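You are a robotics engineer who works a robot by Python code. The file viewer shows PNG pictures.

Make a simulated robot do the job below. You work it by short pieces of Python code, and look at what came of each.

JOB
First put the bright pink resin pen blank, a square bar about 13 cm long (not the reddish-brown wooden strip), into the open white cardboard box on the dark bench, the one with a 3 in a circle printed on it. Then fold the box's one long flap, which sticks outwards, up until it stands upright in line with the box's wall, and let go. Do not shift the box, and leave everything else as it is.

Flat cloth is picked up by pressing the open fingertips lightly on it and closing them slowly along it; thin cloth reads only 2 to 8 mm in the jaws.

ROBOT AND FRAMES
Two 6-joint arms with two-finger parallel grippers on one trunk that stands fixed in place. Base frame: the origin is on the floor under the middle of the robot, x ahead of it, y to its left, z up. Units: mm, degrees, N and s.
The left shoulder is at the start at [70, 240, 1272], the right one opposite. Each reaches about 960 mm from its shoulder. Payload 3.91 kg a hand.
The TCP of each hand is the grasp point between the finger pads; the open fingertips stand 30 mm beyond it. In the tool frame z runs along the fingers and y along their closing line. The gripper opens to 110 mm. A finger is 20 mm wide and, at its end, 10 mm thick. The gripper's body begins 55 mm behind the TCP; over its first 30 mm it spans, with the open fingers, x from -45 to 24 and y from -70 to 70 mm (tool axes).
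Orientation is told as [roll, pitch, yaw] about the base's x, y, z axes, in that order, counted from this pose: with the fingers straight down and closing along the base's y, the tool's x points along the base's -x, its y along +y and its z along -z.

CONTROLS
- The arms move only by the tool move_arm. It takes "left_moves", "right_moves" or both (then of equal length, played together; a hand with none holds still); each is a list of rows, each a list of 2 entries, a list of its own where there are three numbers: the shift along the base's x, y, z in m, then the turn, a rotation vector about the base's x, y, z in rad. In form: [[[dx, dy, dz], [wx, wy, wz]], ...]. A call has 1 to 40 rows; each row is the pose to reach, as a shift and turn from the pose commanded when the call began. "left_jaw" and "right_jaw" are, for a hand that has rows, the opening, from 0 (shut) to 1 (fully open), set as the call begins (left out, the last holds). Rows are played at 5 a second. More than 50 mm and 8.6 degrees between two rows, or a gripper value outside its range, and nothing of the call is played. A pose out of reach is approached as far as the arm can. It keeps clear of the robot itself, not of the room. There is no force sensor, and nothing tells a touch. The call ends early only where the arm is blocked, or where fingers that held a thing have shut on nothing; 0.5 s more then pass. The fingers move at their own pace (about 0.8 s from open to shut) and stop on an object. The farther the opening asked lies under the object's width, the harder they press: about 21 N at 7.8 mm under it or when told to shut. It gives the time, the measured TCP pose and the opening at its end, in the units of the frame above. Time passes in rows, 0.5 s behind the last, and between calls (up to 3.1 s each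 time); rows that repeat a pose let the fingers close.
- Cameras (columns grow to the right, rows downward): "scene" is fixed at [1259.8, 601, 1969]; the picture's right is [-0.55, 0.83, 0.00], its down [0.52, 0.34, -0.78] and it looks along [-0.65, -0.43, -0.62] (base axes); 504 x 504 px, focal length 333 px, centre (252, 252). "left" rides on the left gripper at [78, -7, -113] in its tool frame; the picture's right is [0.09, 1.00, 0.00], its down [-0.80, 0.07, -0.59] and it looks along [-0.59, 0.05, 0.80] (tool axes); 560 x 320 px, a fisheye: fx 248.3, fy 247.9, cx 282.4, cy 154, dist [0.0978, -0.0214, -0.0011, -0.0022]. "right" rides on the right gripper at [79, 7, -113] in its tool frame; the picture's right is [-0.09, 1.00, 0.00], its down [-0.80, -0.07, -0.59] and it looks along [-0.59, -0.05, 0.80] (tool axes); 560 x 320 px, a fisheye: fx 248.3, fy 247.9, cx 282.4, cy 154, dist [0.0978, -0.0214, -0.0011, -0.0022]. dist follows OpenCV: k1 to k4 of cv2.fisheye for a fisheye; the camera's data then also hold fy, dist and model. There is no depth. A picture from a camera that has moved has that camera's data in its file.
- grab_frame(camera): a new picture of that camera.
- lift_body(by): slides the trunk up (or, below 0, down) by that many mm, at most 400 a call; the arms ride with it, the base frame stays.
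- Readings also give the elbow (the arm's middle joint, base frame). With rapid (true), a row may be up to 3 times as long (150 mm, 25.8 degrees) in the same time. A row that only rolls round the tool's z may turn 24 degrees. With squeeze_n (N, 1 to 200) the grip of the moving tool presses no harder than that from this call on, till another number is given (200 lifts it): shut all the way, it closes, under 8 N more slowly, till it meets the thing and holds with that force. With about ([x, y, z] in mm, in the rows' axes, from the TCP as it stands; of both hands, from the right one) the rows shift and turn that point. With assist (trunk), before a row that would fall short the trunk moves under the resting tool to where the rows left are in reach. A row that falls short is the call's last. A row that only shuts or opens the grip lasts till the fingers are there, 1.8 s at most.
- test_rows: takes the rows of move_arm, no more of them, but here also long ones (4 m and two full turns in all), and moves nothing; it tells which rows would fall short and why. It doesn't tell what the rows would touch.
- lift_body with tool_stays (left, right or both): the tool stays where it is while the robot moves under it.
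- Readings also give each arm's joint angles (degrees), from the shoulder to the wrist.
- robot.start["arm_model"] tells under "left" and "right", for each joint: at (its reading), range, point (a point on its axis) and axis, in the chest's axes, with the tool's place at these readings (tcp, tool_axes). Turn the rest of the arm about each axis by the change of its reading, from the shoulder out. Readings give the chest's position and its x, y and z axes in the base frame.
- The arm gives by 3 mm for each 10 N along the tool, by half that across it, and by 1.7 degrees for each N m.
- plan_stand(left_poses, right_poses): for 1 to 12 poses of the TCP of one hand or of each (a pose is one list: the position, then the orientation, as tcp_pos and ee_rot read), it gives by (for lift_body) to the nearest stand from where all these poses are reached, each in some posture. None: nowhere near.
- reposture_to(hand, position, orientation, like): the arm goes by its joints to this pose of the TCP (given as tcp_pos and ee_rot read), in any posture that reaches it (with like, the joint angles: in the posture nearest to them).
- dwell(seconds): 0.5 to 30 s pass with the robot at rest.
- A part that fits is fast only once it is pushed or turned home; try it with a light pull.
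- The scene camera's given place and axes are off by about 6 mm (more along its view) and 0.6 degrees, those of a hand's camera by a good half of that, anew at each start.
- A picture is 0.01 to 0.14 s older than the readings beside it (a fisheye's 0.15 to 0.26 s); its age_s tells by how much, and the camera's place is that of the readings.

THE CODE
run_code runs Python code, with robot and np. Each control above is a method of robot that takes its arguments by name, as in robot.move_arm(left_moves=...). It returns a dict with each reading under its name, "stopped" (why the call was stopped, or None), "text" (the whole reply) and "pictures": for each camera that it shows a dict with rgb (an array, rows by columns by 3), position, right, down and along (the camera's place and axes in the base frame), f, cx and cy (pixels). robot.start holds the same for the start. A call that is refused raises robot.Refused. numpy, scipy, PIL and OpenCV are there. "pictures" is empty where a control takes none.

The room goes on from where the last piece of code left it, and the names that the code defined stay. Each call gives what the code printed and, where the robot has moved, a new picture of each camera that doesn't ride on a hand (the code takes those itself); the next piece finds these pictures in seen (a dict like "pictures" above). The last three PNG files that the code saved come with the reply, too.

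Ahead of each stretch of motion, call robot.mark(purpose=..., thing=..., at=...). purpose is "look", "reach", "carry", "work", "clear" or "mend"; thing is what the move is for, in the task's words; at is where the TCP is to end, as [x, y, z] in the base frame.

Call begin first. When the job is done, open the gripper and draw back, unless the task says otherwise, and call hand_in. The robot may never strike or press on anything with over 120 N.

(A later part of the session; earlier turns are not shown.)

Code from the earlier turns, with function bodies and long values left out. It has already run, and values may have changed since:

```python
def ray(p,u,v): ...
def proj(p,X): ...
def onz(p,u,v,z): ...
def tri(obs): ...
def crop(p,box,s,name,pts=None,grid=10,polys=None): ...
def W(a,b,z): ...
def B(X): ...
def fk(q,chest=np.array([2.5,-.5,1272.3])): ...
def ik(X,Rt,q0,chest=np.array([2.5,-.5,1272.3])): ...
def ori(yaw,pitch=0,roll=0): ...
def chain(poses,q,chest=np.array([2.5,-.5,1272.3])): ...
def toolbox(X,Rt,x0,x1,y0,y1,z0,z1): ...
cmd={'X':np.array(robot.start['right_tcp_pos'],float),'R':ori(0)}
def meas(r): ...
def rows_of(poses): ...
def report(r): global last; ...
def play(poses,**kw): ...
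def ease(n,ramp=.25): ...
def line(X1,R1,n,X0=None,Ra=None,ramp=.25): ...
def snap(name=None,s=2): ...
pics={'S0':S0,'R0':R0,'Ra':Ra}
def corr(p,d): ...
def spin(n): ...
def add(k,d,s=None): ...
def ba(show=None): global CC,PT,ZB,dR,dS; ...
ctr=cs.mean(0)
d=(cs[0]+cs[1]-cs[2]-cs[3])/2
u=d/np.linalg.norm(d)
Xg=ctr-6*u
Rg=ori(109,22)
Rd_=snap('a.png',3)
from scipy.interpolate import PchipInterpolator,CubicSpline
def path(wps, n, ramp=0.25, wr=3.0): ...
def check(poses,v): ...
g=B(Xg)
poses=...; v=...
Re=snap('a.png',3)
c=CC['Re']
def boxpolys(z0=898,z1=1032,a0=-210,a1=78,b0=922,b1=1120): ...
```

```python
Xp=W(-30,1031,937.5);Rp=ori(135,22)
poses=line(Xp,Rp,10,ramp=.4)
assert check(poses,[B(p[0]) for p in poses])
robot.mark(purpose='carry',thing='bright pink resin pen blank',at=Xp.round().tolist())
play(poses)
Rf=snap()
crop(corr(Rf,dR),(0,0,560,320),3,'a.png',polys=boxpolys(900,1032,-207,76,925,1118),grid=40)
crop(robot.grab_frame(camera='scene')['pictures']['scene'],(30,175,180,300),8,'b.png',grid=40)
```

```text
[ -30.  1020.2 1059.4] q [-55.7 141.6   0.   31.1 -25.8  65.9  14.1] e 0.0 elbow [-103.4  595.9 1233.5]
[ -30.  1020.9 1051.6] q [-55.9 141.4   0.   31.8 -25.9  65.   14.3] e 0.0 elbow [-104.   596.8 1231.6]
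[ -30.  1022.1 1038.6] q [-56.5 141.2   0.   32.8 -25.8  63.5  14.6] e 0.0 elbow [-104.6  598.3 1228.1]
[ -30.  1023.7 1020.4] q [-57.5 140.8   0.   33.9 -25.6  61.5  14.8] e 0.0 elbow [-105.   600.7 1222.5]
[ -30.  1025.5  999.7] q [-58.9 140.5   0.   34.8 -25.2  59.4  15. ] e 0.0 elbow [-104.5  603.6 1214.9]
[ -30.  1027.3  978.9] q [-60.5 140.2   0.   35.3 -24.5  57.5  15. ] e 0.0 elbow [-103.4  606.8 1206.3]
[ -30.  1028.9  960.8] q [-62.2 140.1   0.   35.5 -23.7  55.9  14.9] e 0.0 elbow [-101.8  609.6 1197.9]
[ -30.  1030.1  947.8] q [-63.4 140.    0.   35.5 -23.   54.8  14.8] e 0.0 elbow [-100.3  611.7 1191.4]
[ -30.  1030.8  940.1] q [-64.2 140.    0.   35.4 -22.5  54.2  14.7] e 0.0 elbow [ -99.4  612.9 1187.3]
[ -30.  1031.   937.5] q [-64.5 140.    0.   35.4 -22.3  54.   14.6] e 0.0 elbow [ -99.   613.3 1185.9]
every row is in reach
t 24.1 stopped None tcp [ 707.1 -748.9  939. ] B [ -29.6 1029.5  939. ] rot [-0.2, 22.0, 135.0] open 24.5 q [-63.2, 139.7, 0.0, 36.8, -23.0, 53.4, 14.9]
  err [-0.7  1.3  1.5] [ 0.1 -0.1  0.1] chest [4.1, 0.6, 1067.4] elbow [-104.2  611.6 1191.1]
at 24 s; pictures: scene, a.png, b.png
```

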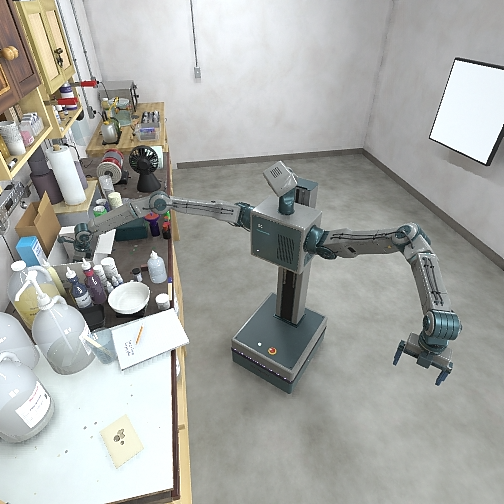

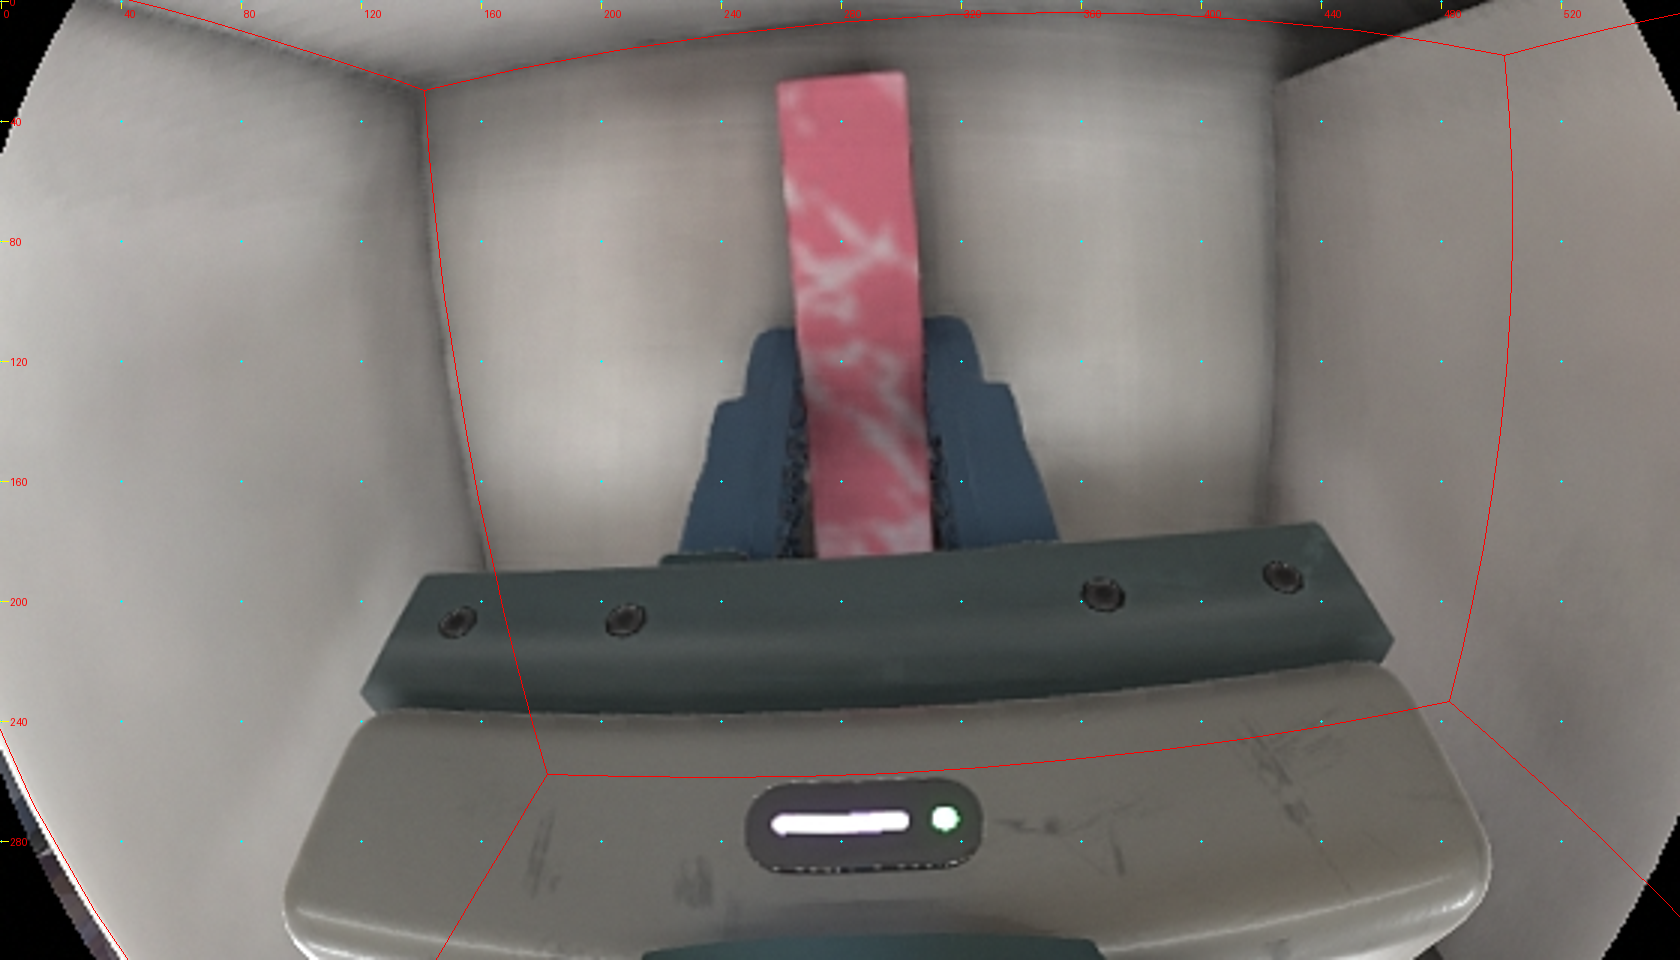

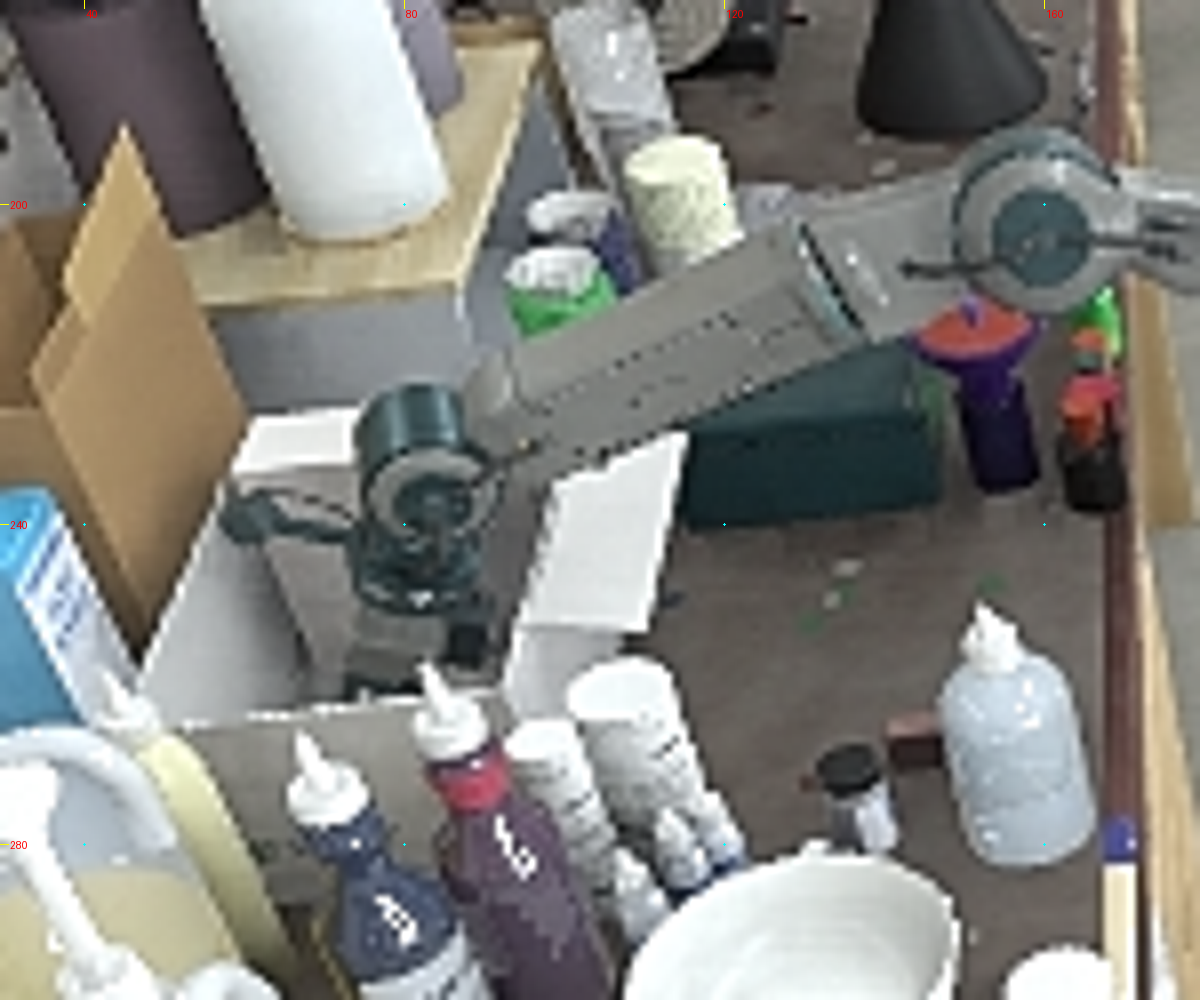

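```python
robot.mark(purpose='clear',thing='bright pink resin pen blank',at=W(-32,1015,1060).round().tolist())
play([(Xp,Rp)],right_jaw=.42)
Rg_=snap('a.png',2)
PH=57;AF=-83
g=B(Xp)
poses,v=path([[*g,135,22],[-30,1022,1010,135,22],[-36,992,1072,135,24],[-52,915,1090,135,33],[-70,835,1075,135,45],[-80,806,1036,135,54],[AF,818,1008,135,PH],[AF,847,1001,135,PH]],24,ramp=.2)
print(check(poses,v))
```

```text
t 24.9 stopped None tcp [ 707.2 -748.8  938.6] B [ -29.4 1029.5  938.6] rot [-0.2, 22.0, 135.1] open 46.5 q [-63.2, 139.7, 0.0, 36.8, -23.0, 53.5, 14.9]
  err [-0.6  1.4  1.1] [ 0.1 -0.1  0.2] chest [4.1, 0.5, 1067.4] elbow [-100.8  611.4 1191.9]
[ -30.  1030.8  939.8  135.    22. ] q [-64.3 140.    0.   35.3 -22.4  54.2  14.6] e 0.0 elbow [ -99.1  612.9 1186.8]
[ -29.8 1030.3  946.8  135.    22. ] q [-63.7 140.    0.   35.2 -22.7  54.8  14.7] e 0.0 elbow [ -99.7  611.9 1190.2]
[ -29.7 1029.4  958.5  135.    21.9] q [-62.6 140.1   0.   35.2 -23.3  55.9  14.8] e 0.0 elbow [-100.7  610.1 1195.7]
[ -29.5 1027.8  974.8  135.    21.9] q [-61.1 140.3   0.   35.1 -24.1  57.3  14.9] e 0.0 elbow [-102.2  607.5 1203.6]
[ -29.7 1024.8  996.   135.    21.9] q [-58.9 140.4   0.   35.3 -25.3  59.   15.2] e 0.0 elbow [-104.9  603.6 1214.6]
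[ -30.4 1019.8 1019.1  135.    22.1] q [-56.1 140.5   0.   36.4 -27.   60.4  15.8] e 0.0 elbow [-109.5  598.1 1228.6]
[ -31.8 1012.2 1041.8  135.    22.4] q [-52.5 140.5   0.   38.8 -29.6  61.   17.1] e 0.0 elbow [-117.4  590.6 1245.6]
[ -34.1 1001.3 1061.6  135.    23.2] q [-47.8 140.2   0.   43.2 -33.4  60.5  19.4] e 0.0 elbow [-130.4  580.2 1265.3]
[ -37.2  986.4 1076.3  135.    24.6] q [-42.1 139.3   0.   50.  -38.9  58.5  23.3] e 0.0 elbow [-150.2  567.  1285.9]
[ -41.   967.6 1084.9  135.    26.6] q [-35.8 137.9   0.   58.3 -46.4  55.7  29. ] e 0.0 elbow [-176.5  551.8 1303.4]
[ -45.5  946.3 1088.9  135.    29.1] q [-29.5 135.8   0.   67.1 -55.5  53.2  36.2] e 0.0 elbow [-206.5  536.7 1314.6]
[ -50.1  923.9 1090.   135.    31.9] q [-23.4 133.3   0.   75.5 -65.5  51.9  44.1] e 0.0 elbow [-238.   523.1 1318.5]
[ -54.8  901.9 1089.8  135.    34.7] q [-17.9 130.4   0.   83.1 -75.5  52.1  51.8] e 0.0 elbow [-268.8  511.9 1315.2]
[ -59.3  881.  1088.5  135.    37.5] q [-12.7 127.1   0.   89.9 -85.1  53.7  58.8] e 0.0 elbow [-298.2  503.4 1305.3]
[ -63.8  861.1 1085.1  135.    40.4] q [ -7.7 123.1   0.   96.3 -94.4  56.6  64.9] e 0.0 elbow [-326.9  498.  1287.6]
[ -68.2  842.2 1078.6  135.    43.6] q [  -2.6  117.9    0.   102.4 -104.1   61.    69.8] e 0.0 elbow [-355.2  496.7 1258.6]
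[ -72.7  824.5 1068.1  135.    47.2] q [   3.2  110.1    0.   108.4 -114.5   67.8   72.7] e 0.0 elbow [-382.8  501.1 1209.7]
[ -76.9  810.8 1053.1  135.    51. ] q [  14.1   93.5    0.   113.6 -128.3   81.6   67.7] e 0.0 elbow [-398.9  519.1 1097.4]
[ -80.4  806.1 1033.3  135.    54.4] q [  12.9   90.     0.   115.6 -135.3   83.2   69.4] e 11.7 elbow [-395.   524.1 1072.5]
[ -82.6  812.8 1013.5  135.    56.6] q [   8.6   90.     0.   115.5 -139.6   80.3   72.5] e 16.4 elbow [-394.8  524.3 1071.1]
[ -83.2  825.2 1004.2  135.    57.2] q [   6.6   90.     0.   113.8 -141.2   77.4   73. ] e 14.3 elbow [-394.7  524.3 1070.4]
[ -83.2  836.9 1001.8  135.    57.2] q [   6.    90.     0.   112.1 -141.2   75.3   72.3] e 10.2 elbow [-394.7  524.4 1070.2]
[ -83.   844.5 1001.2  135.    57. ] q [   5.9   90.     0.   110.9 -141.    74.    71.6] e 7.2 elbow [-394.7  524.4 1070.1]
[ -83.  847. 1001.  135.   57.] q [   5.8   90.     0.   110.5 -140.9   73.6   71.4] e 6.1 elbow [-394.7  524.4 1070.1]
right hand would fall short: row 19, 20, 21, 22, 23, 24 (row 19: the arm can't take that pose from this posture; short by 17.0 mm and 3.0 degrees; the last pose is in reach with the trunk moved by -50.0 mm; with assist the robot looks for a place from which the rows are in reach)
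False
at 25 s; pictures: scene, a.png
```

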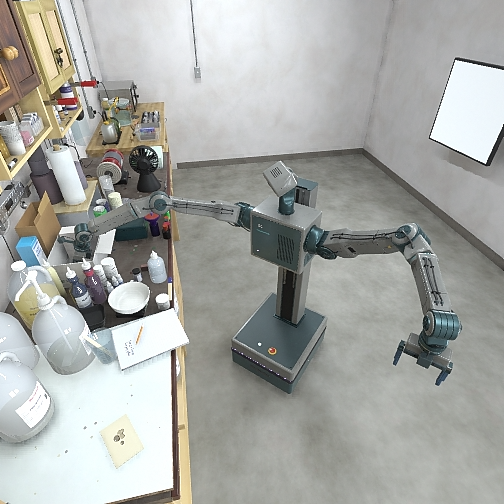

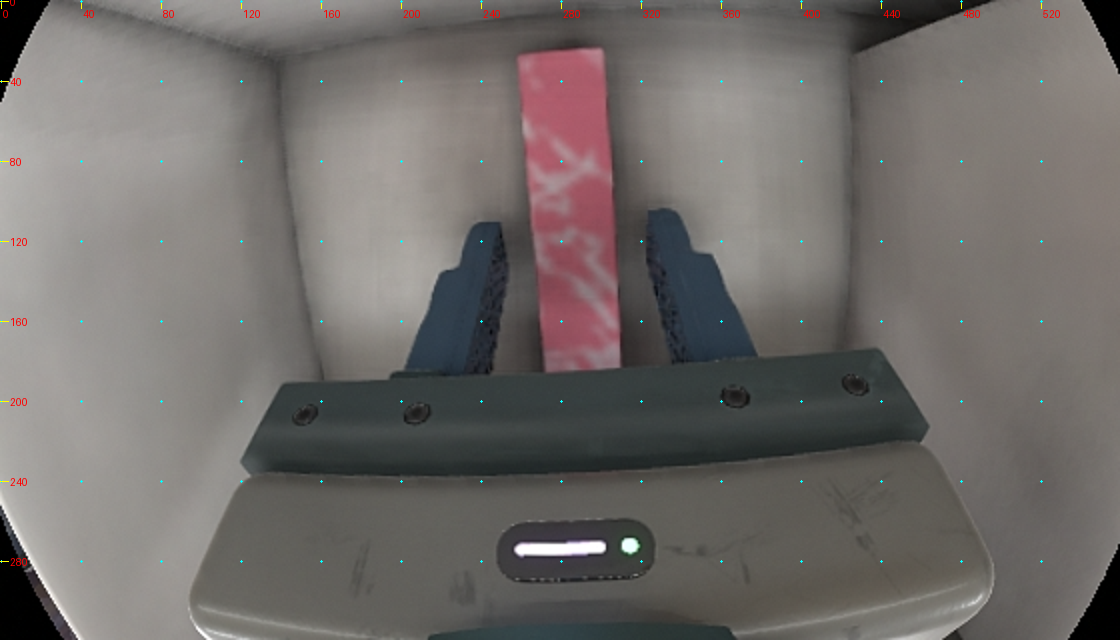

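```python
ch=np.array(last['chest position'])
for AF in (-83,-65,-50):
  for PH in (44,48,52):
    o=[]
    for b,z,ph in ((815,1030,PH-6),(830,1010,PH-3),(850,1003,PH)):
        q,e=ik(W(AF,b,z),ori(135,ph),[-2.6,117.9,0,102.4,-104.1,61,69.8],ch);o.append((round(q[1]),round(e,1),B(fk(q,ch)[2][3]).round().tolist()))
    print(AF,PH,o)
```

```text
-83 44 [(105, np.float64(0.0), [-390.0, 509.0, 1177.0]), (103, np.float64(0.0), [-389.0, 515.0, 1161.0]), (105, np.float64(0.0), [-381.0, 518.0, 1175.0])]
-83 48 [(100, np.float64(0.0), [-397.0, 513.0, 1142.0]), (97, np.float64(0.0), [-396.0, 519.0, 1120.0]), (101, np.float64(0.0), [-389.0, 519.0, 1146.0])]
-83 52 [(90, np.float64(1.1), [-395.0, 524.0, 1073.0]), (90, np.float64(3.0), [-395.0, 524.0, 1072.0]), (94, np.float64(0.0), [-396.0, 522.0, 1095.0])]
-65 44 [(113, np.float64(0.0), [-367.0, 506.0, 1228.0]), (112, np.float64(0.0), [-364.0, 514.0, 1217.0]), (113, np.float64(0.0), [-355.0, 519.0, 1222.0])]
-65 48 [(110, np.float64(0.0), [-375.0, 508.0, 1210.0]), (109, np.float64(0.0), [-373.0, 515.0, 1199.0]), (110, np.float64(0.0), [-363.0, 520.0, 1207.0])]
-65 52 [(107, np.float64(0.0), [-383.0, 510.0, 1190.0]), (106, np.float64(0.0), [-380.0, 517.0, 1179.0]), (108, np.float64(0.0), [-370.0, 521.0, 1191.0])]
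-50 44 [(118, np.float64(0.0), [-345.0, 506.0, 1258.0]), (117, np.float64(0.0), [-341.0, 515.0, 1248.0]), (118, np.float64(0.0), [-331.0, 521.0, 1250.0])]
-50 48 [(116, np.float64(0.0), [-353.0, 507.0, 1246.0]), (115, np.float64(0.0), [-349.0, 516.0, 1236.0]), (116, np.float64(0.0), [-339.0, 522.0, 1239.0])]
-50 52 [(114, np.float64(0.0), [-360.0, 509.0, 1233.0]), (113, np.float64(0.0), [-356.0, 517.0, 1224.0]), (114, np.float64(0.0), [-345.0, 523.0, 1229.0])]
at 25 s; pictures: none, as the robot has not moved
```

```python
AF=-62;PH=52
poses,v=path([[*g,135,22],[-30,1022,1010,135,22],[-34,992,1072,135,24],[-44,915,1090,135,32],[-54,840,1074,135,42],[-60,813,1038,135,49],[AF,823,1012,135,PH],[AF,846,1001,135,PH]],24,ramp=.2)
def gap(X,Rt,b,z):
    t=Rt.T@(W(B(X)[0],b,z)-X);return np.hypot(max(abs(t[0])-10,0),max(t[2]-30,0))
ge=[gap(X,Rt,859.5,1013.5) for X,Rt in poses];gr=[gap(X,Rt,924,1032) for X,Rt in poses]
print(np.array(ge),np.array(gr))
assert check(poses,v) and min(ge)>5 and min(gr)>15
robot.mark(purpose='reach',thing="the box's long flap",at=poses[-1][0].round().tolist())
play(poses)
Rh=snap()
def flappoly(th,hb=921,hz=1030.5,L=63.5):
    b=hb-L*np.cos(np.radians(th));z=hz+L*np.sin(np.radians(th))
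    return [[W(-185,hb,hz),W(-185,b,z),W(19.5,b,z),W(19.5,hb,hz)]]
crop(corr(Rh,dR),(0,0,560,320),3,'a.png',polys=flappoly(-14),grid=40)
crop(corr(robot.grab_frame(camera='scene')['pictures']['scene'],dS),(30,175,180,300),8,'b.png',grid=40,polys=flappoly(-14))
```

```text
[121.2 123.3 126.7 131.2 136.1 140.1 142.  140.7 134.9 124.  109.2  92.5
  75.7  60.9  48.2  37.9  30.7  28.4  21.8  13.6  13.6  11.2   9.    8.2] [54.5 56.6 60.  64.4 69.4 73.3 75.3 74.  68.4 57.8 43.8 31.3 27.6 35.4
 44.8 54.5 65.5 76.  81.9 80.7 75.  68.8 64.9 63.7]
[ -30.  1030.8  939.7  135.    22. ] q [-64.3 140.    0.   35.3 -22.4  54.2  14.6] e 0.0 elbow [ -99.1  612.9 1186.7]
[ -29.9 1030.4  946.3  135.    22. ] q [-63.7 140.    0.   35.2 -22.7  54.8  14.7] e 0.0 elbow [ -99.7  611.9 1189.9]
[ -29.8 1029.5  957.3  135.    21.9] q [-62.7 140.1   0.   35.2 -23.2  55.8  14.8] e 0.0 elbow [-100.7  610.3 1195.2]
[ -29.7 1028.   972.8  135.    21.9] q [-61.3 140.2   0.   35.1 -24.   57.2  14.9] e 0.0 elbow [-102.1  607.9 1202.6]
[ -29.7 1025.3  992.9  135.    21.9] q [-59.3 140.4   0.   35.2 -25.1  58.8  15.1] e 0.0 elbow [-104.5  604.3 1212.8]
[ -30.1 1020.9 1014.7  135.    22. ] q [-56.7 140.5   0.   36.1 -26.6  60.1  15.7] e 0.0 elbow [-108.4  599.3 1225.7]
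[ -30.9 1014.4 1036.4  135.    22.3] q [-53.4 140.6   0.   38.  -28.8  60.9  16.7] e 0.0 elbow [-114.8  592.6 1241.2]
[ -32.2 1005.  1056.2  135.    22.9] q [-49.3 140.4   0.   41.7 -32.   60.7  18.6] e 0.0 elbow [-125.2  583.6 1259.3]
[ -34.   992.1 1071.9  135.    24. ] q [-44.3 139.9   0.   47.3 -36.6  59.3  21.8] e 0.0 elbow [-141.   572.  1278.9]
[ -36.2  975.1 1082.2  135.    25.6] q [-38.6 138.8   0.   54.7 -42.8  56.9  26.5] e 0.0 elbow [-162.6  558.2 1297.3]
[ -38.8  955.3 1087.6  135.    27.6] q [-32.7 137.4   0.   62.9 -50.4  54.5  32.7] e 0.0 elbow [-188.3  543.7 1311.3]
[ -41.6  933.9 1089.8  135.    29.9] q [-27.1 135.5   0.   71.  -59.   52.6  39.8] e 0.0 elbow [-215.8  530.1 1319.5]
[ -44.3  912.2 1090.   135.    32.3] q [-21.9 133.3   0.   78.5 -67.9  51.8  47.2] e 0.0 elbow [-243.1  518.2 1321.8]
[ -47.   891.5 1089.   135.    34.8] q [-17.1 130.9   0.   85.3 -76.7  52.2  54.3] e 0.0 elbow [-269.   508.7 1318.9]
[ -49.5  871.7 1086.2  135.    37.3] q [-12.8 128.1   0.   91.6 -85.2  53.5  60.9] e 0.0 elbow [-293.9  501.6 1310.6]
[ -52.1  852.9 1080.5  135.    39.9] q [ -8.8 124.8   0.   97.6 -93.8  55.8  67.1] e 0.0 elbow [-318.   497.5 1296.2]
[ -54.8  835.2 1070.9  135.    42.8] q [  -5.1  120.5    0.   103.4 -102.7   59.2   72.6] e 0.0 elbow [-341.9  497.1 1273.5]
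[ -57.5  820.3 1057.   135.    45.9] q [  -1.8  114.9    0.   108.7 -111.9   63.6   76.8] e 0.0 elbow [-364.2  501.1 1239.9]
[ -59.9  813.1 1038.9  135.    48.9] q [   0.5  108.4    0.   112.4 -120.7   68.1   78.9] e 0.0 elbow [-380.7  508.6 1198. ]
[ -61.5  817.  1020.   135.    51.3] q [   0.4  103.7    0.   113.5 -127.6   69.7   79.7] e 0.0 elbow [-387.   515.5 1165.5]
[ -62.1  827.1 1008.8  135.    52.2] q [  -2.2  104.     0.   112.3 -129.7   67.3   81.3] e 0.0 elbow [-383.4  518.4 1166.6]
[ -62.1  837.2 1003.9  135.    52.2] q [  -5.1  106.3    0.   110.6 -129.3   64.    82.8] e 0.0 elbow [-376.   519.9 1180.7]
[ -62.   843.8 1001.7  135.    52.1] q [  -6.9  107.8    0.   109.3 -128.7   61.9   83.7] e 0.0 elbow [-370.4  521.  1190.1]
[ -62.  846. 1001.  135.   52.] q [  -7.5  108.3    0.   108.9 -128.5   61.2   83.9] e 0.0 elbow [-368.4  521.4 1193.1]
every row is in reach
t 30.2 stopped None tcp [ 554.3 -641.6 1001.5] B [ -61.7  845.6 1001.5] rot [0.0, 52.1, 135.0] open 46.5 q [-7.1, 108.4, 0.0, 109.1, -128.4, 61.4, 84.0]
  err [-0.1  0.5  0.5] [-0.1 -0.1  0. ] chest [2.3, -0.6, 1067.7] elbow [-370.   519.3 1195.5]
at 30 s; pictures: scene, a.png, b.png
```

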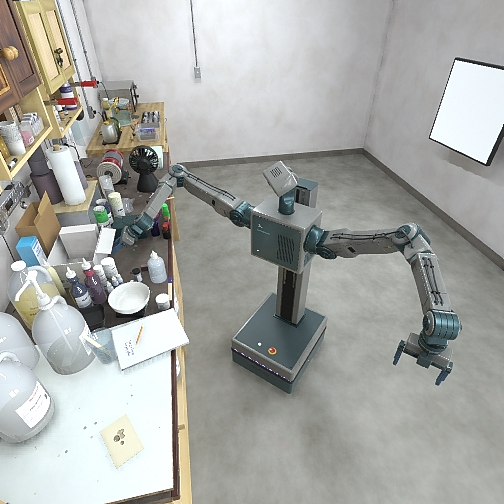

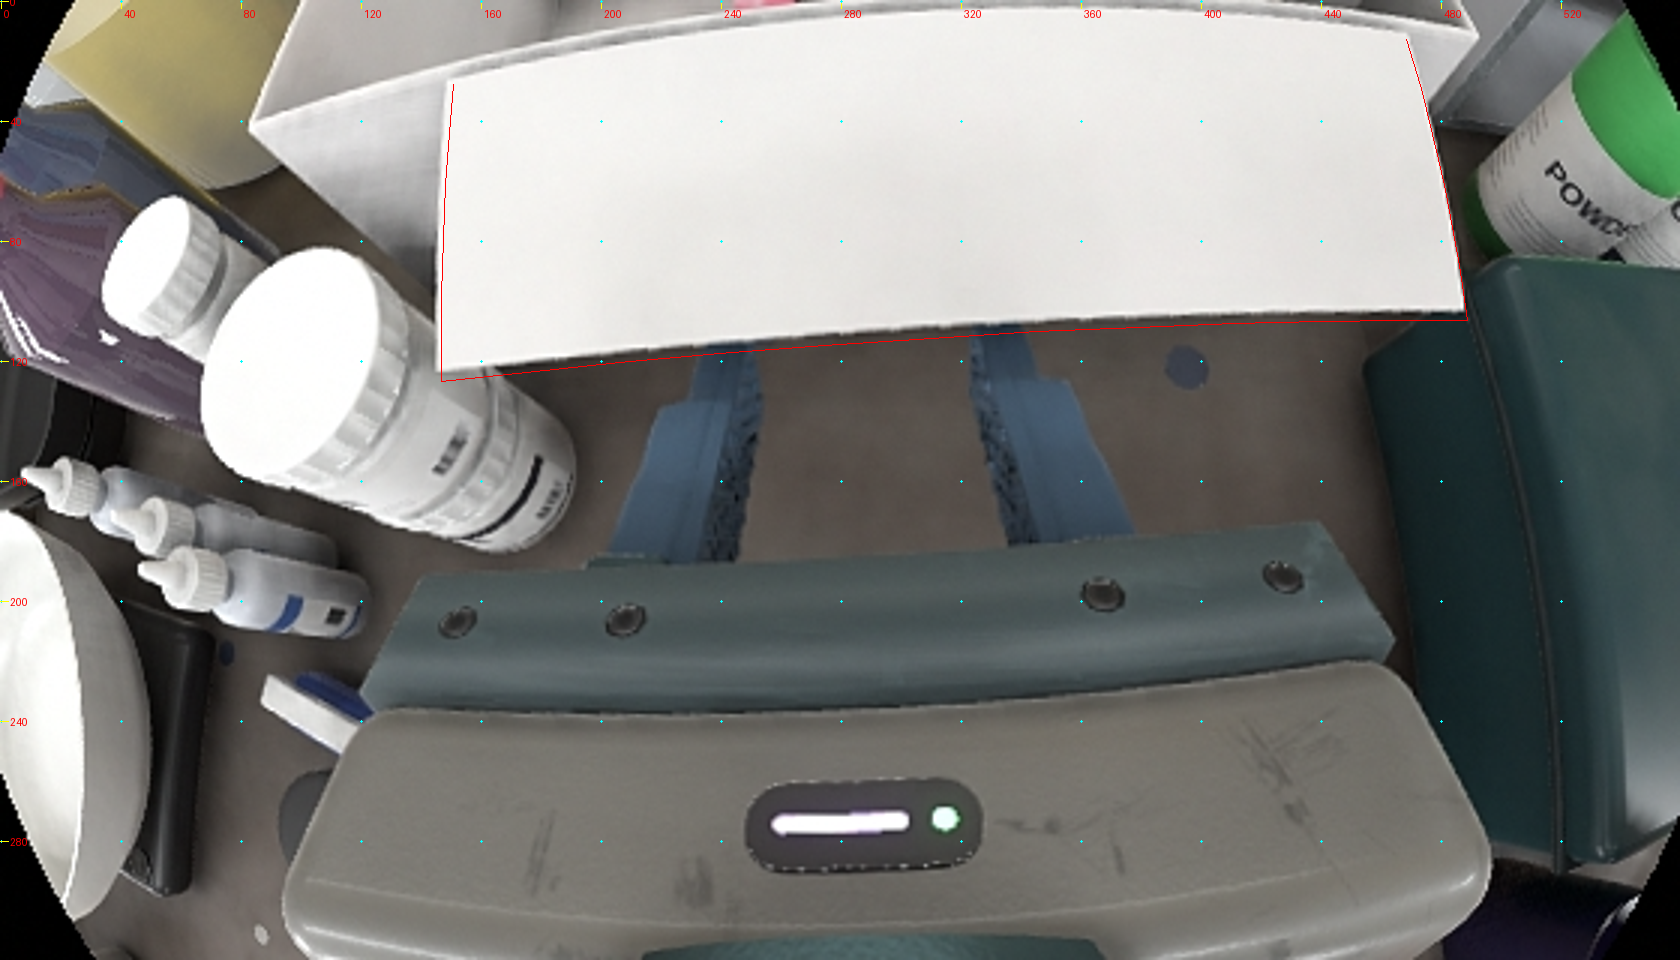

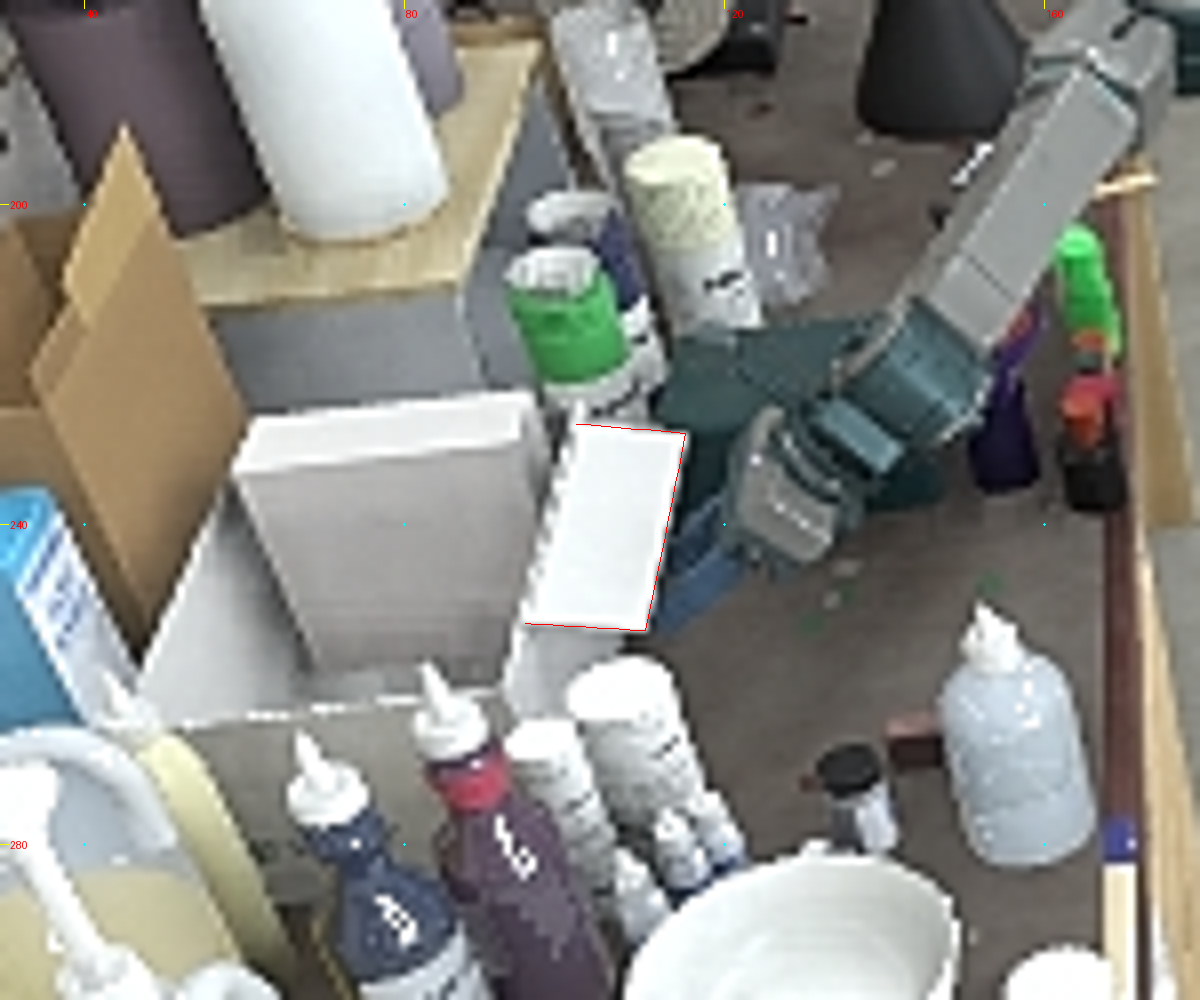

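```python
pics['Rh']=Rh
add('Rh',{'fo_near':(439,373),'fo_far':(1465,311),'fh_near':(446,82),'fh_far':(1407,35),'rim_fn':(247,127),'rim_ff':(1480,37),'blue':(1187,367)},3)
ba(['rim','fo','fh','blue'])
crop(Rh,(70,0,200,70),10,'a.png');crop(Rh,(420,0,520,60),12,'b.png')
```

```text
dS [0.27, 0.39, -5.39, -0.01, 0.24, 0.05] dR [-5.6, 0.92, -0.32, -0.15, 0.31, -0.3] bench 897.3917652162546 1.2897640766809808
blue B [-173.2  895.9  897.2] sd [0.7 0.9 1.4] res [0.5, 0.1, 0.5, 0.2]
fo_far B [-185.   859.9 1015.7] sd [0.6 0.9 1.2] res [0.3, 0.3, 0.3, 0.1]
fh_far B [-184.1  919.1 1032.2] sd [0.7 1.1 1.2] res [0.1, 0.6, 0.6, 0.2]
fo_near B [  19.7  859.8 1015.7] sd [0.7 0.5 1.1] res [0.2, 0.3, 0.3, 0.1, 0.1]
fh_near B [  19.8  919.2 1032.2] sd [0.9 0.7 1.1] res [0.6, 0.4, 0.2, 0.2]
rim_ff B [-209.2  923.5 1031.8] sd [0.7 1.2 1.1] res [0.4, 0.2, 0.4, 0.1]
rim_fn B [  79.   923.7 1031.8] sd [1.  0.7 1.1] res [0.6, 0.3, 0.3, 0.3, 0.3]
rim_bf B [-209.3 1119.5 1031.8] sd [1.6 2.  1.2] res [0.1, 0.1]
rim_bn B [  78.6 1118.7 1034.7] sd [1.4 0.9 1.8] res [0.0, 0.0]
at 30 s; pictures: a.png, b.png
```

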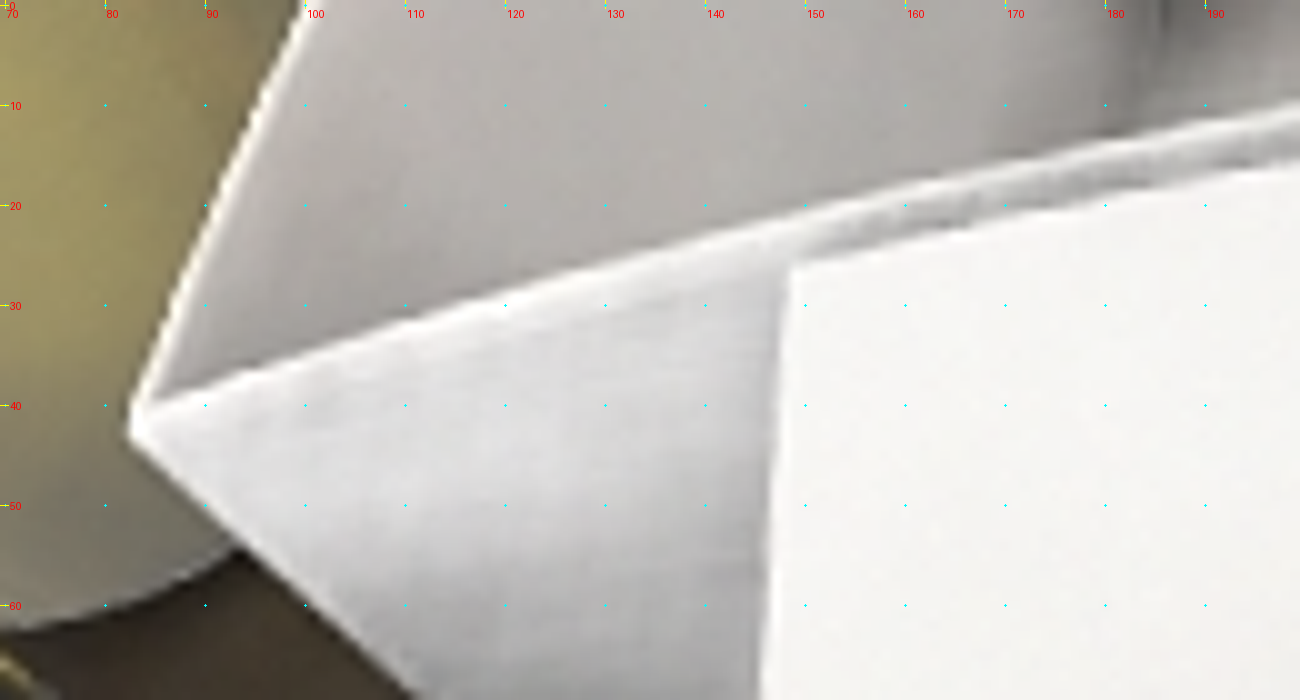

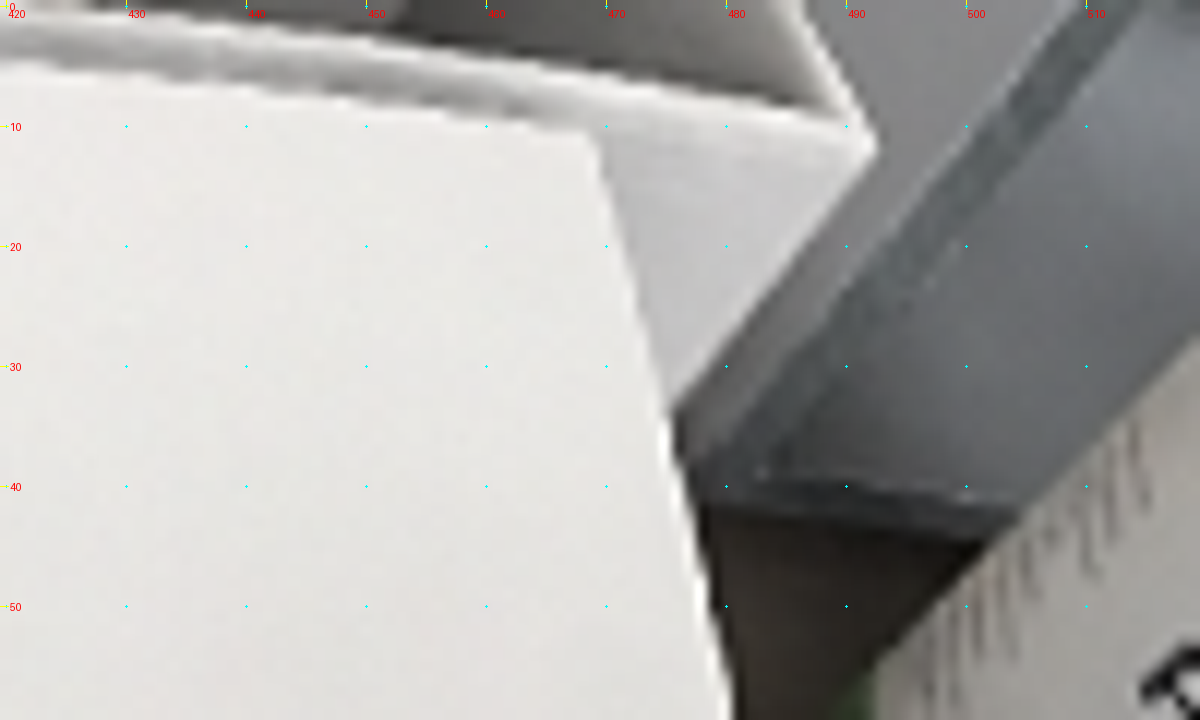

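```python
H=np.array([924.3,1032.]);ph=np.radians(PH);zt=np.array([np.sin(ph),-np.cos(ph)]);xt=np.array([np.cos(ph),np.sin(ph)]);RF=ori(135,PH)
def tcp_at(th):
    t=np.radians(th);e=np.array([-np.cos(t),np.sin(t)]);tt=np.array([np.sin(t),np.cos(t)])
    if th<38: C=H+66*e-1.5*tt+np.interp(th,[-15,38],[20,15])*zt
    else: C=H+np.interp(th,[38,55,90],[51,51.5,50])*e-1.5*tt
    p=C-30*zt-10*xt;return W(AF,*p)
ths=-21+(60+21)*ease(16,.2)
poses=[(tcp_at(t),RF) for t in ths]
poses[0]=((cmd['X']+poses[0][0])/2,RF)
assert check(poses,[B(p[0]) for p in poses])
robot.mark(purpose='work',thing="the box's long flap",at=tcp_at(90).round().tolist())
play(poses)
def look(th):
    p=snap();s=robot.grab_frame(camera='scene')['pictures']['scene']
    pl=flappoly(th,924.3,1032,66)+boxpolys(897.4,1032,-209.3,79,923.6,1120)[1:2]
    crop(corr(p,dR),(0,0,560,320),3,'a.png',polys=pl,grid=40)
    crop(corr(s,dS),(30,175,180,300),8,'b.png',grid=40,polys=pl)
    return p,s
Ri,Si=look(60)
```

```text
[ -62.   847.4 1003.6] q [  -8.4  109.8    0.   108.5 -127.7   60.1   84.7] e 0.0 elbow [-365.5  520.9 1202.9]
[ -62.   847.6 1009.5] q [  -7.9  110.2    0.   108.3 -126.9   60.2   84.2] e 0.0 elbow [-365.3  519.6 1206.1]
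[ -62.   845.8 1015.2] q [  -7.1  110.3    0.   108.5 -126.3   60.7   83.6] e 0.0 elbow [-366.6  518.1 1207.1]
[ -62.   844.1 1022.7] q [  -6.1  110.6    0.   108.6 -125.4   61.2   82.8] e 0.0 elbow [-367.7  516.1 1209.5]
[ -62.   843.1 1030.3] q [  -5.3  111.     0.   108.6 -124.4   61.5   82.2] e 0.0 elbow [-368.   514.  1213.2]
[ -62.   842.9 1038. ] q [  -4.8  111.7    0.   108.4 -123.3   61.5   81.6] e 0.0 elbow [-367.5  512.  1218. ]
[ -62.   843.6 1045.5] q [  -4.4  112.6    0.   108.  -122.1   61.2   81.1] e 0.0 elbow [-366.3  510.  1223.8]
[ -62.   845.  1052.9] q [  -4.2  113.5    0.   107.4 -120.9   60.8   80.5] e 0.0 elbow [-364.4  508.1 1230.2]
[ -62.   847.2 1060.1] q [  -4.2  114.6    0.   106.7 -119.7   60.2   80. ] e 0.0 elbow [-361.9  506.3 1237. ]
[ -62.   850.1 1066.9] q [  -4.3  115.7    0.   105.9 -118.4   59.4   79.4] e 0.0 elbow [-358.9  504.6 1244. ]
[ -62.   853.6 1073.2] q [  -4.6  116.7    0.   104.9 -117.1   58.6   78.9] e 0.0 elbow [-355.5  503.2 1250.8]
[ -62.   857.1 1077.6] q [  -5.   117.6    0.   104.  -116.1   57.8   78.4] e 0.0 elbow [-352.3  502.3 1256.1]
[ -62.   861.1 1081.7] q [  -5.5  118.5    0.   103.1 -115.1   56.9   77.9] e 0.0 elbow [-348.8  501.7 1261.2]
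[ -62.   864.5 1084.4] q [  -5.9  119.1    0.   102.3 -114.3   56.2   77.5] e 0.0 elbow [-345.8  501.5 1265. ]
[ -62.   866.8 1085.8] q [  -6.2  119.5    0.   101.7 -113.9   55.7   77.3] e 0.0 elbow [-343.9  501.5 1267.1]
[ -62.   867.6 1086.3] q [  -6.3  119.6    0.   101.6 -113.7   55.6   77.3] e 0.0 elbow [-343.3  501.5 1267.8]
every row is in reach
t 34.2 stopped None tcp [ 567.4 -657.5 1087.3] B [ -63.7  866.1 1087.3] rot [0.0, 52.1, 135.0] open 46.5 q [-5.0, 118.9, 0.0, 101.9, -113.9, 56.5, 76.5]
  err [-2.2 -0.2  1. ] [-0.1 -0.1  0. ] chest [2.5, -0.4, 1067.7] elbow [-347.8  499.1 1262. ]
at 34 s; pictures: scene, a.png, b.png
```

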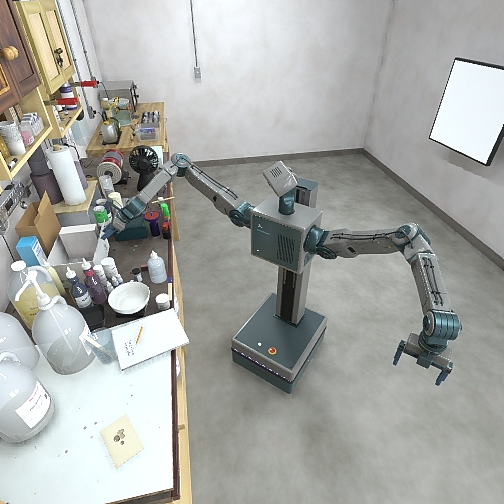

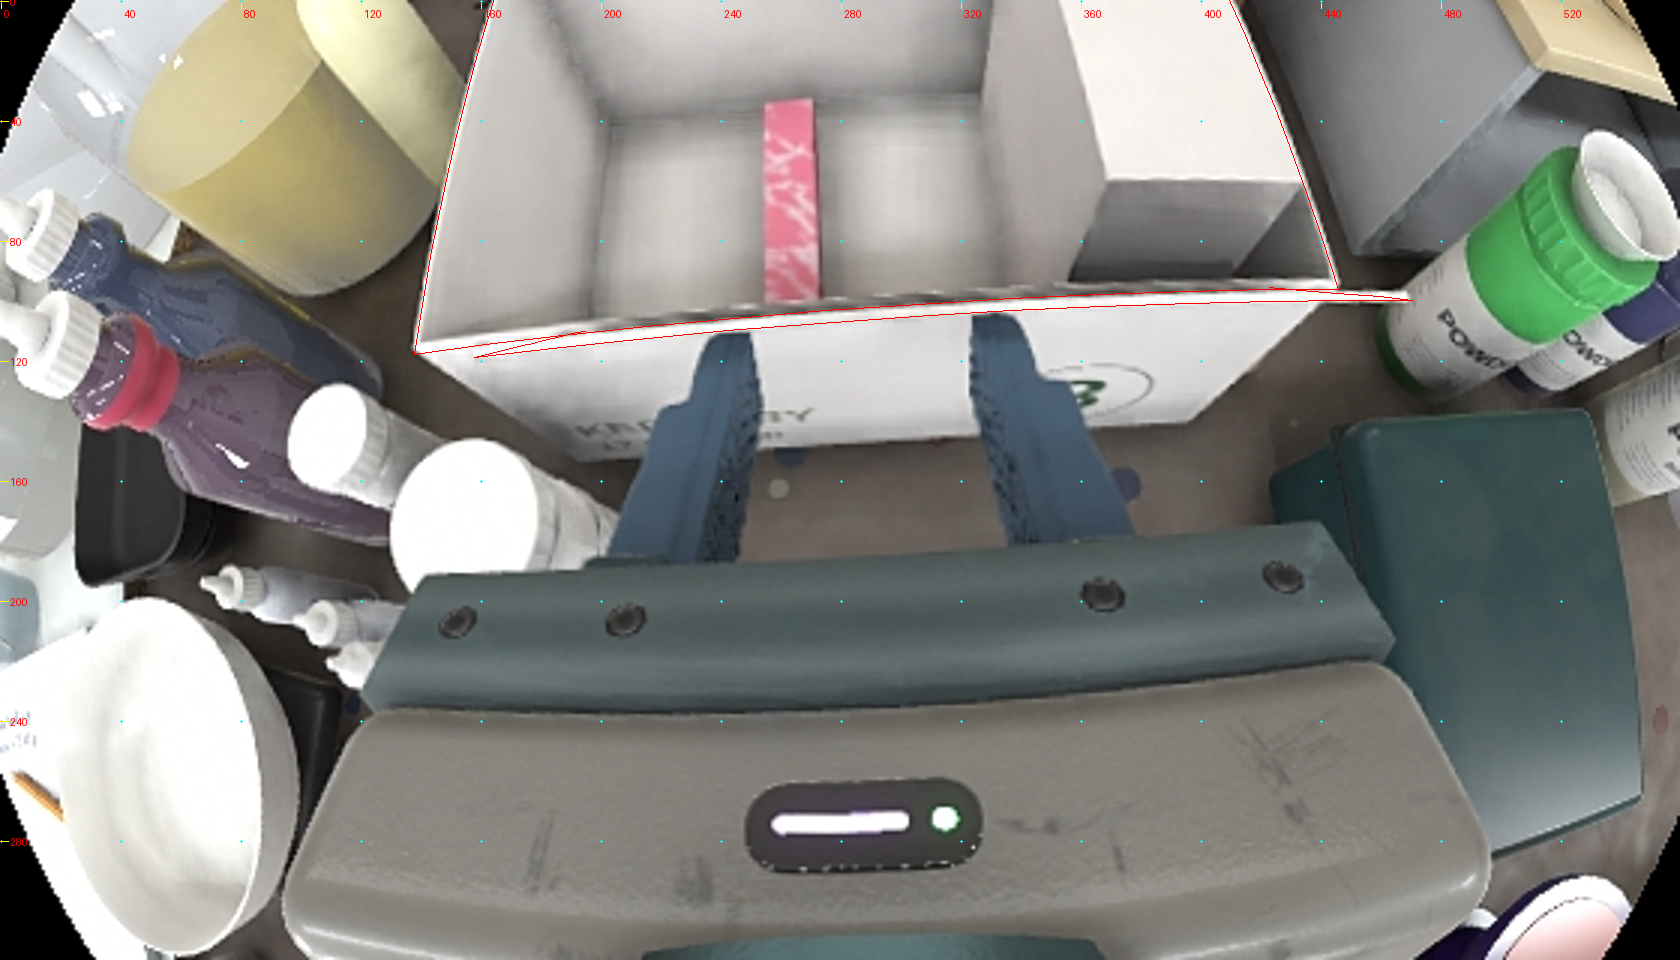

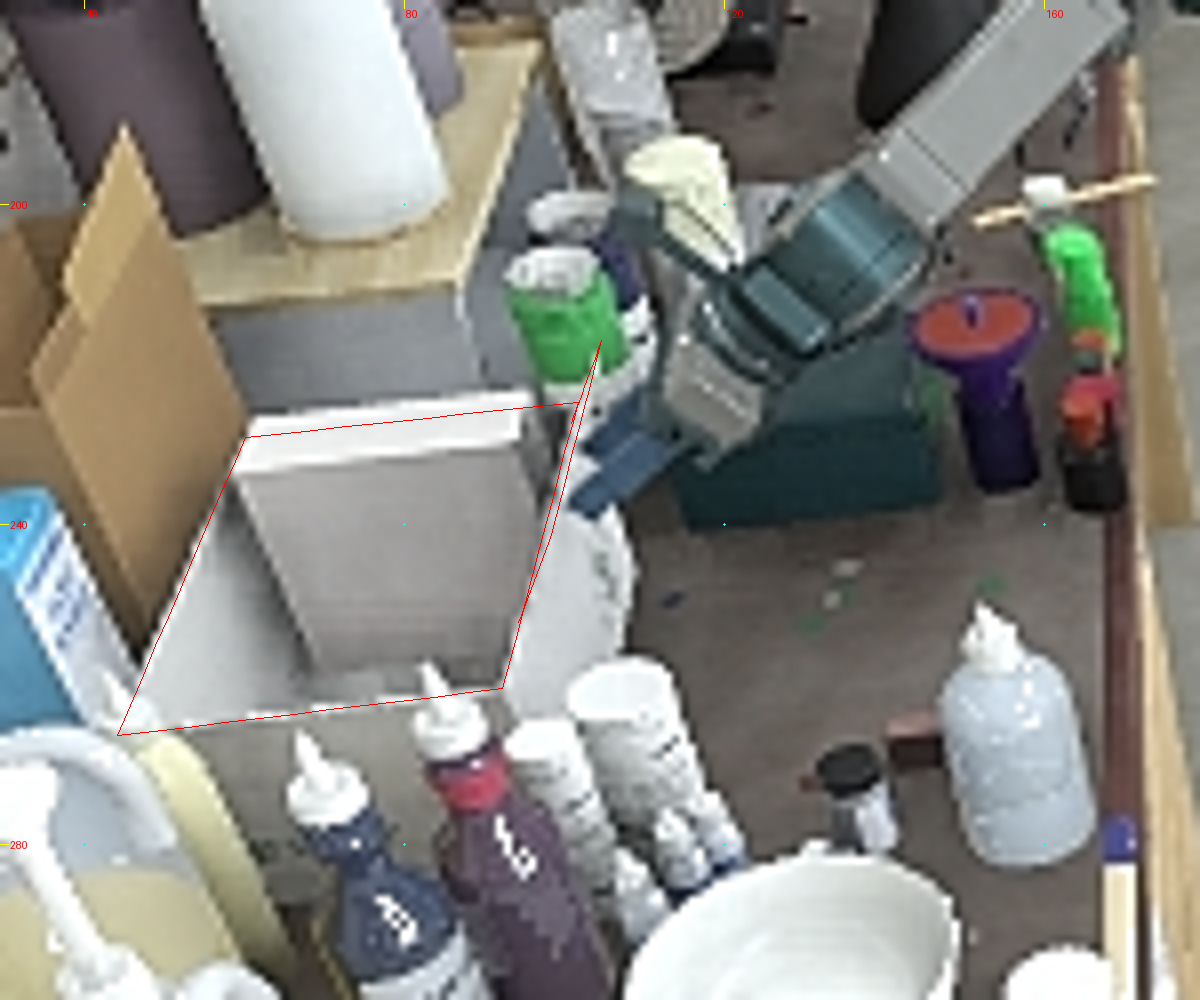

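```python
poses=[(tcp_at(t),RF) for t in 60+32*ease(8,.3)]
play(poses)
Rj,Sj=look(90)
crop(Rj,(130,60,490,170),5,'c.png',grid=20)
```

```text
t 36.1 stopped None tcp [ 586.6 -673.3 1094.5] B [ -61.3  890.9 1094.5] rot [0.2, 51.8, 134.9] open 46.5 q [-9.6, 122.6, 0.0, 96.3, -109.6, 51.3, 74.8]
  err [-2.2  3.2  1.9] [ 0.1  0.2 -0.3] chest [2.3, 1.1, 1067.9] elbow [-324.6  504.4 1283.1]
time_s: 36.1
left_tcp_pos: [526.3, 709.3, 1095.4]
left_ee_rot: [0.0, 0.1, 0.0]
left_opening: 110.2
left_joint angles: [-24.7, 129.8, 0.0, 59.6, 135.6, -86.2, -23.0]
left_elbow: [198.5, 556.7, 1299.5]
right_tcp_pos: [586.6, -673.3, 1094.5]
right_ee_rot: [0.2, 51.8, 134.9]
right_opening: 46.5
right_joint angles: [-9.6, 122.6, 0.0, 96.3, -109.6, 51.3, 74.8]
right_elbow: [127.1, -586.2, 1283.1]
right joints allow a turn about the tool's z of: [90.0, -240.0]
trunk travel left (down, up): [-562.0, 378.0]
chest position: [2.3, 1.1, 1067.9]
chest axes: [[1.0, -0.0001, -0.0017], [0.0001, 1.0, -0.0009], [0.0017, 0.0009, 1.0]]
at 36 s; pictures: scene, a.png, b.png, c.png
```

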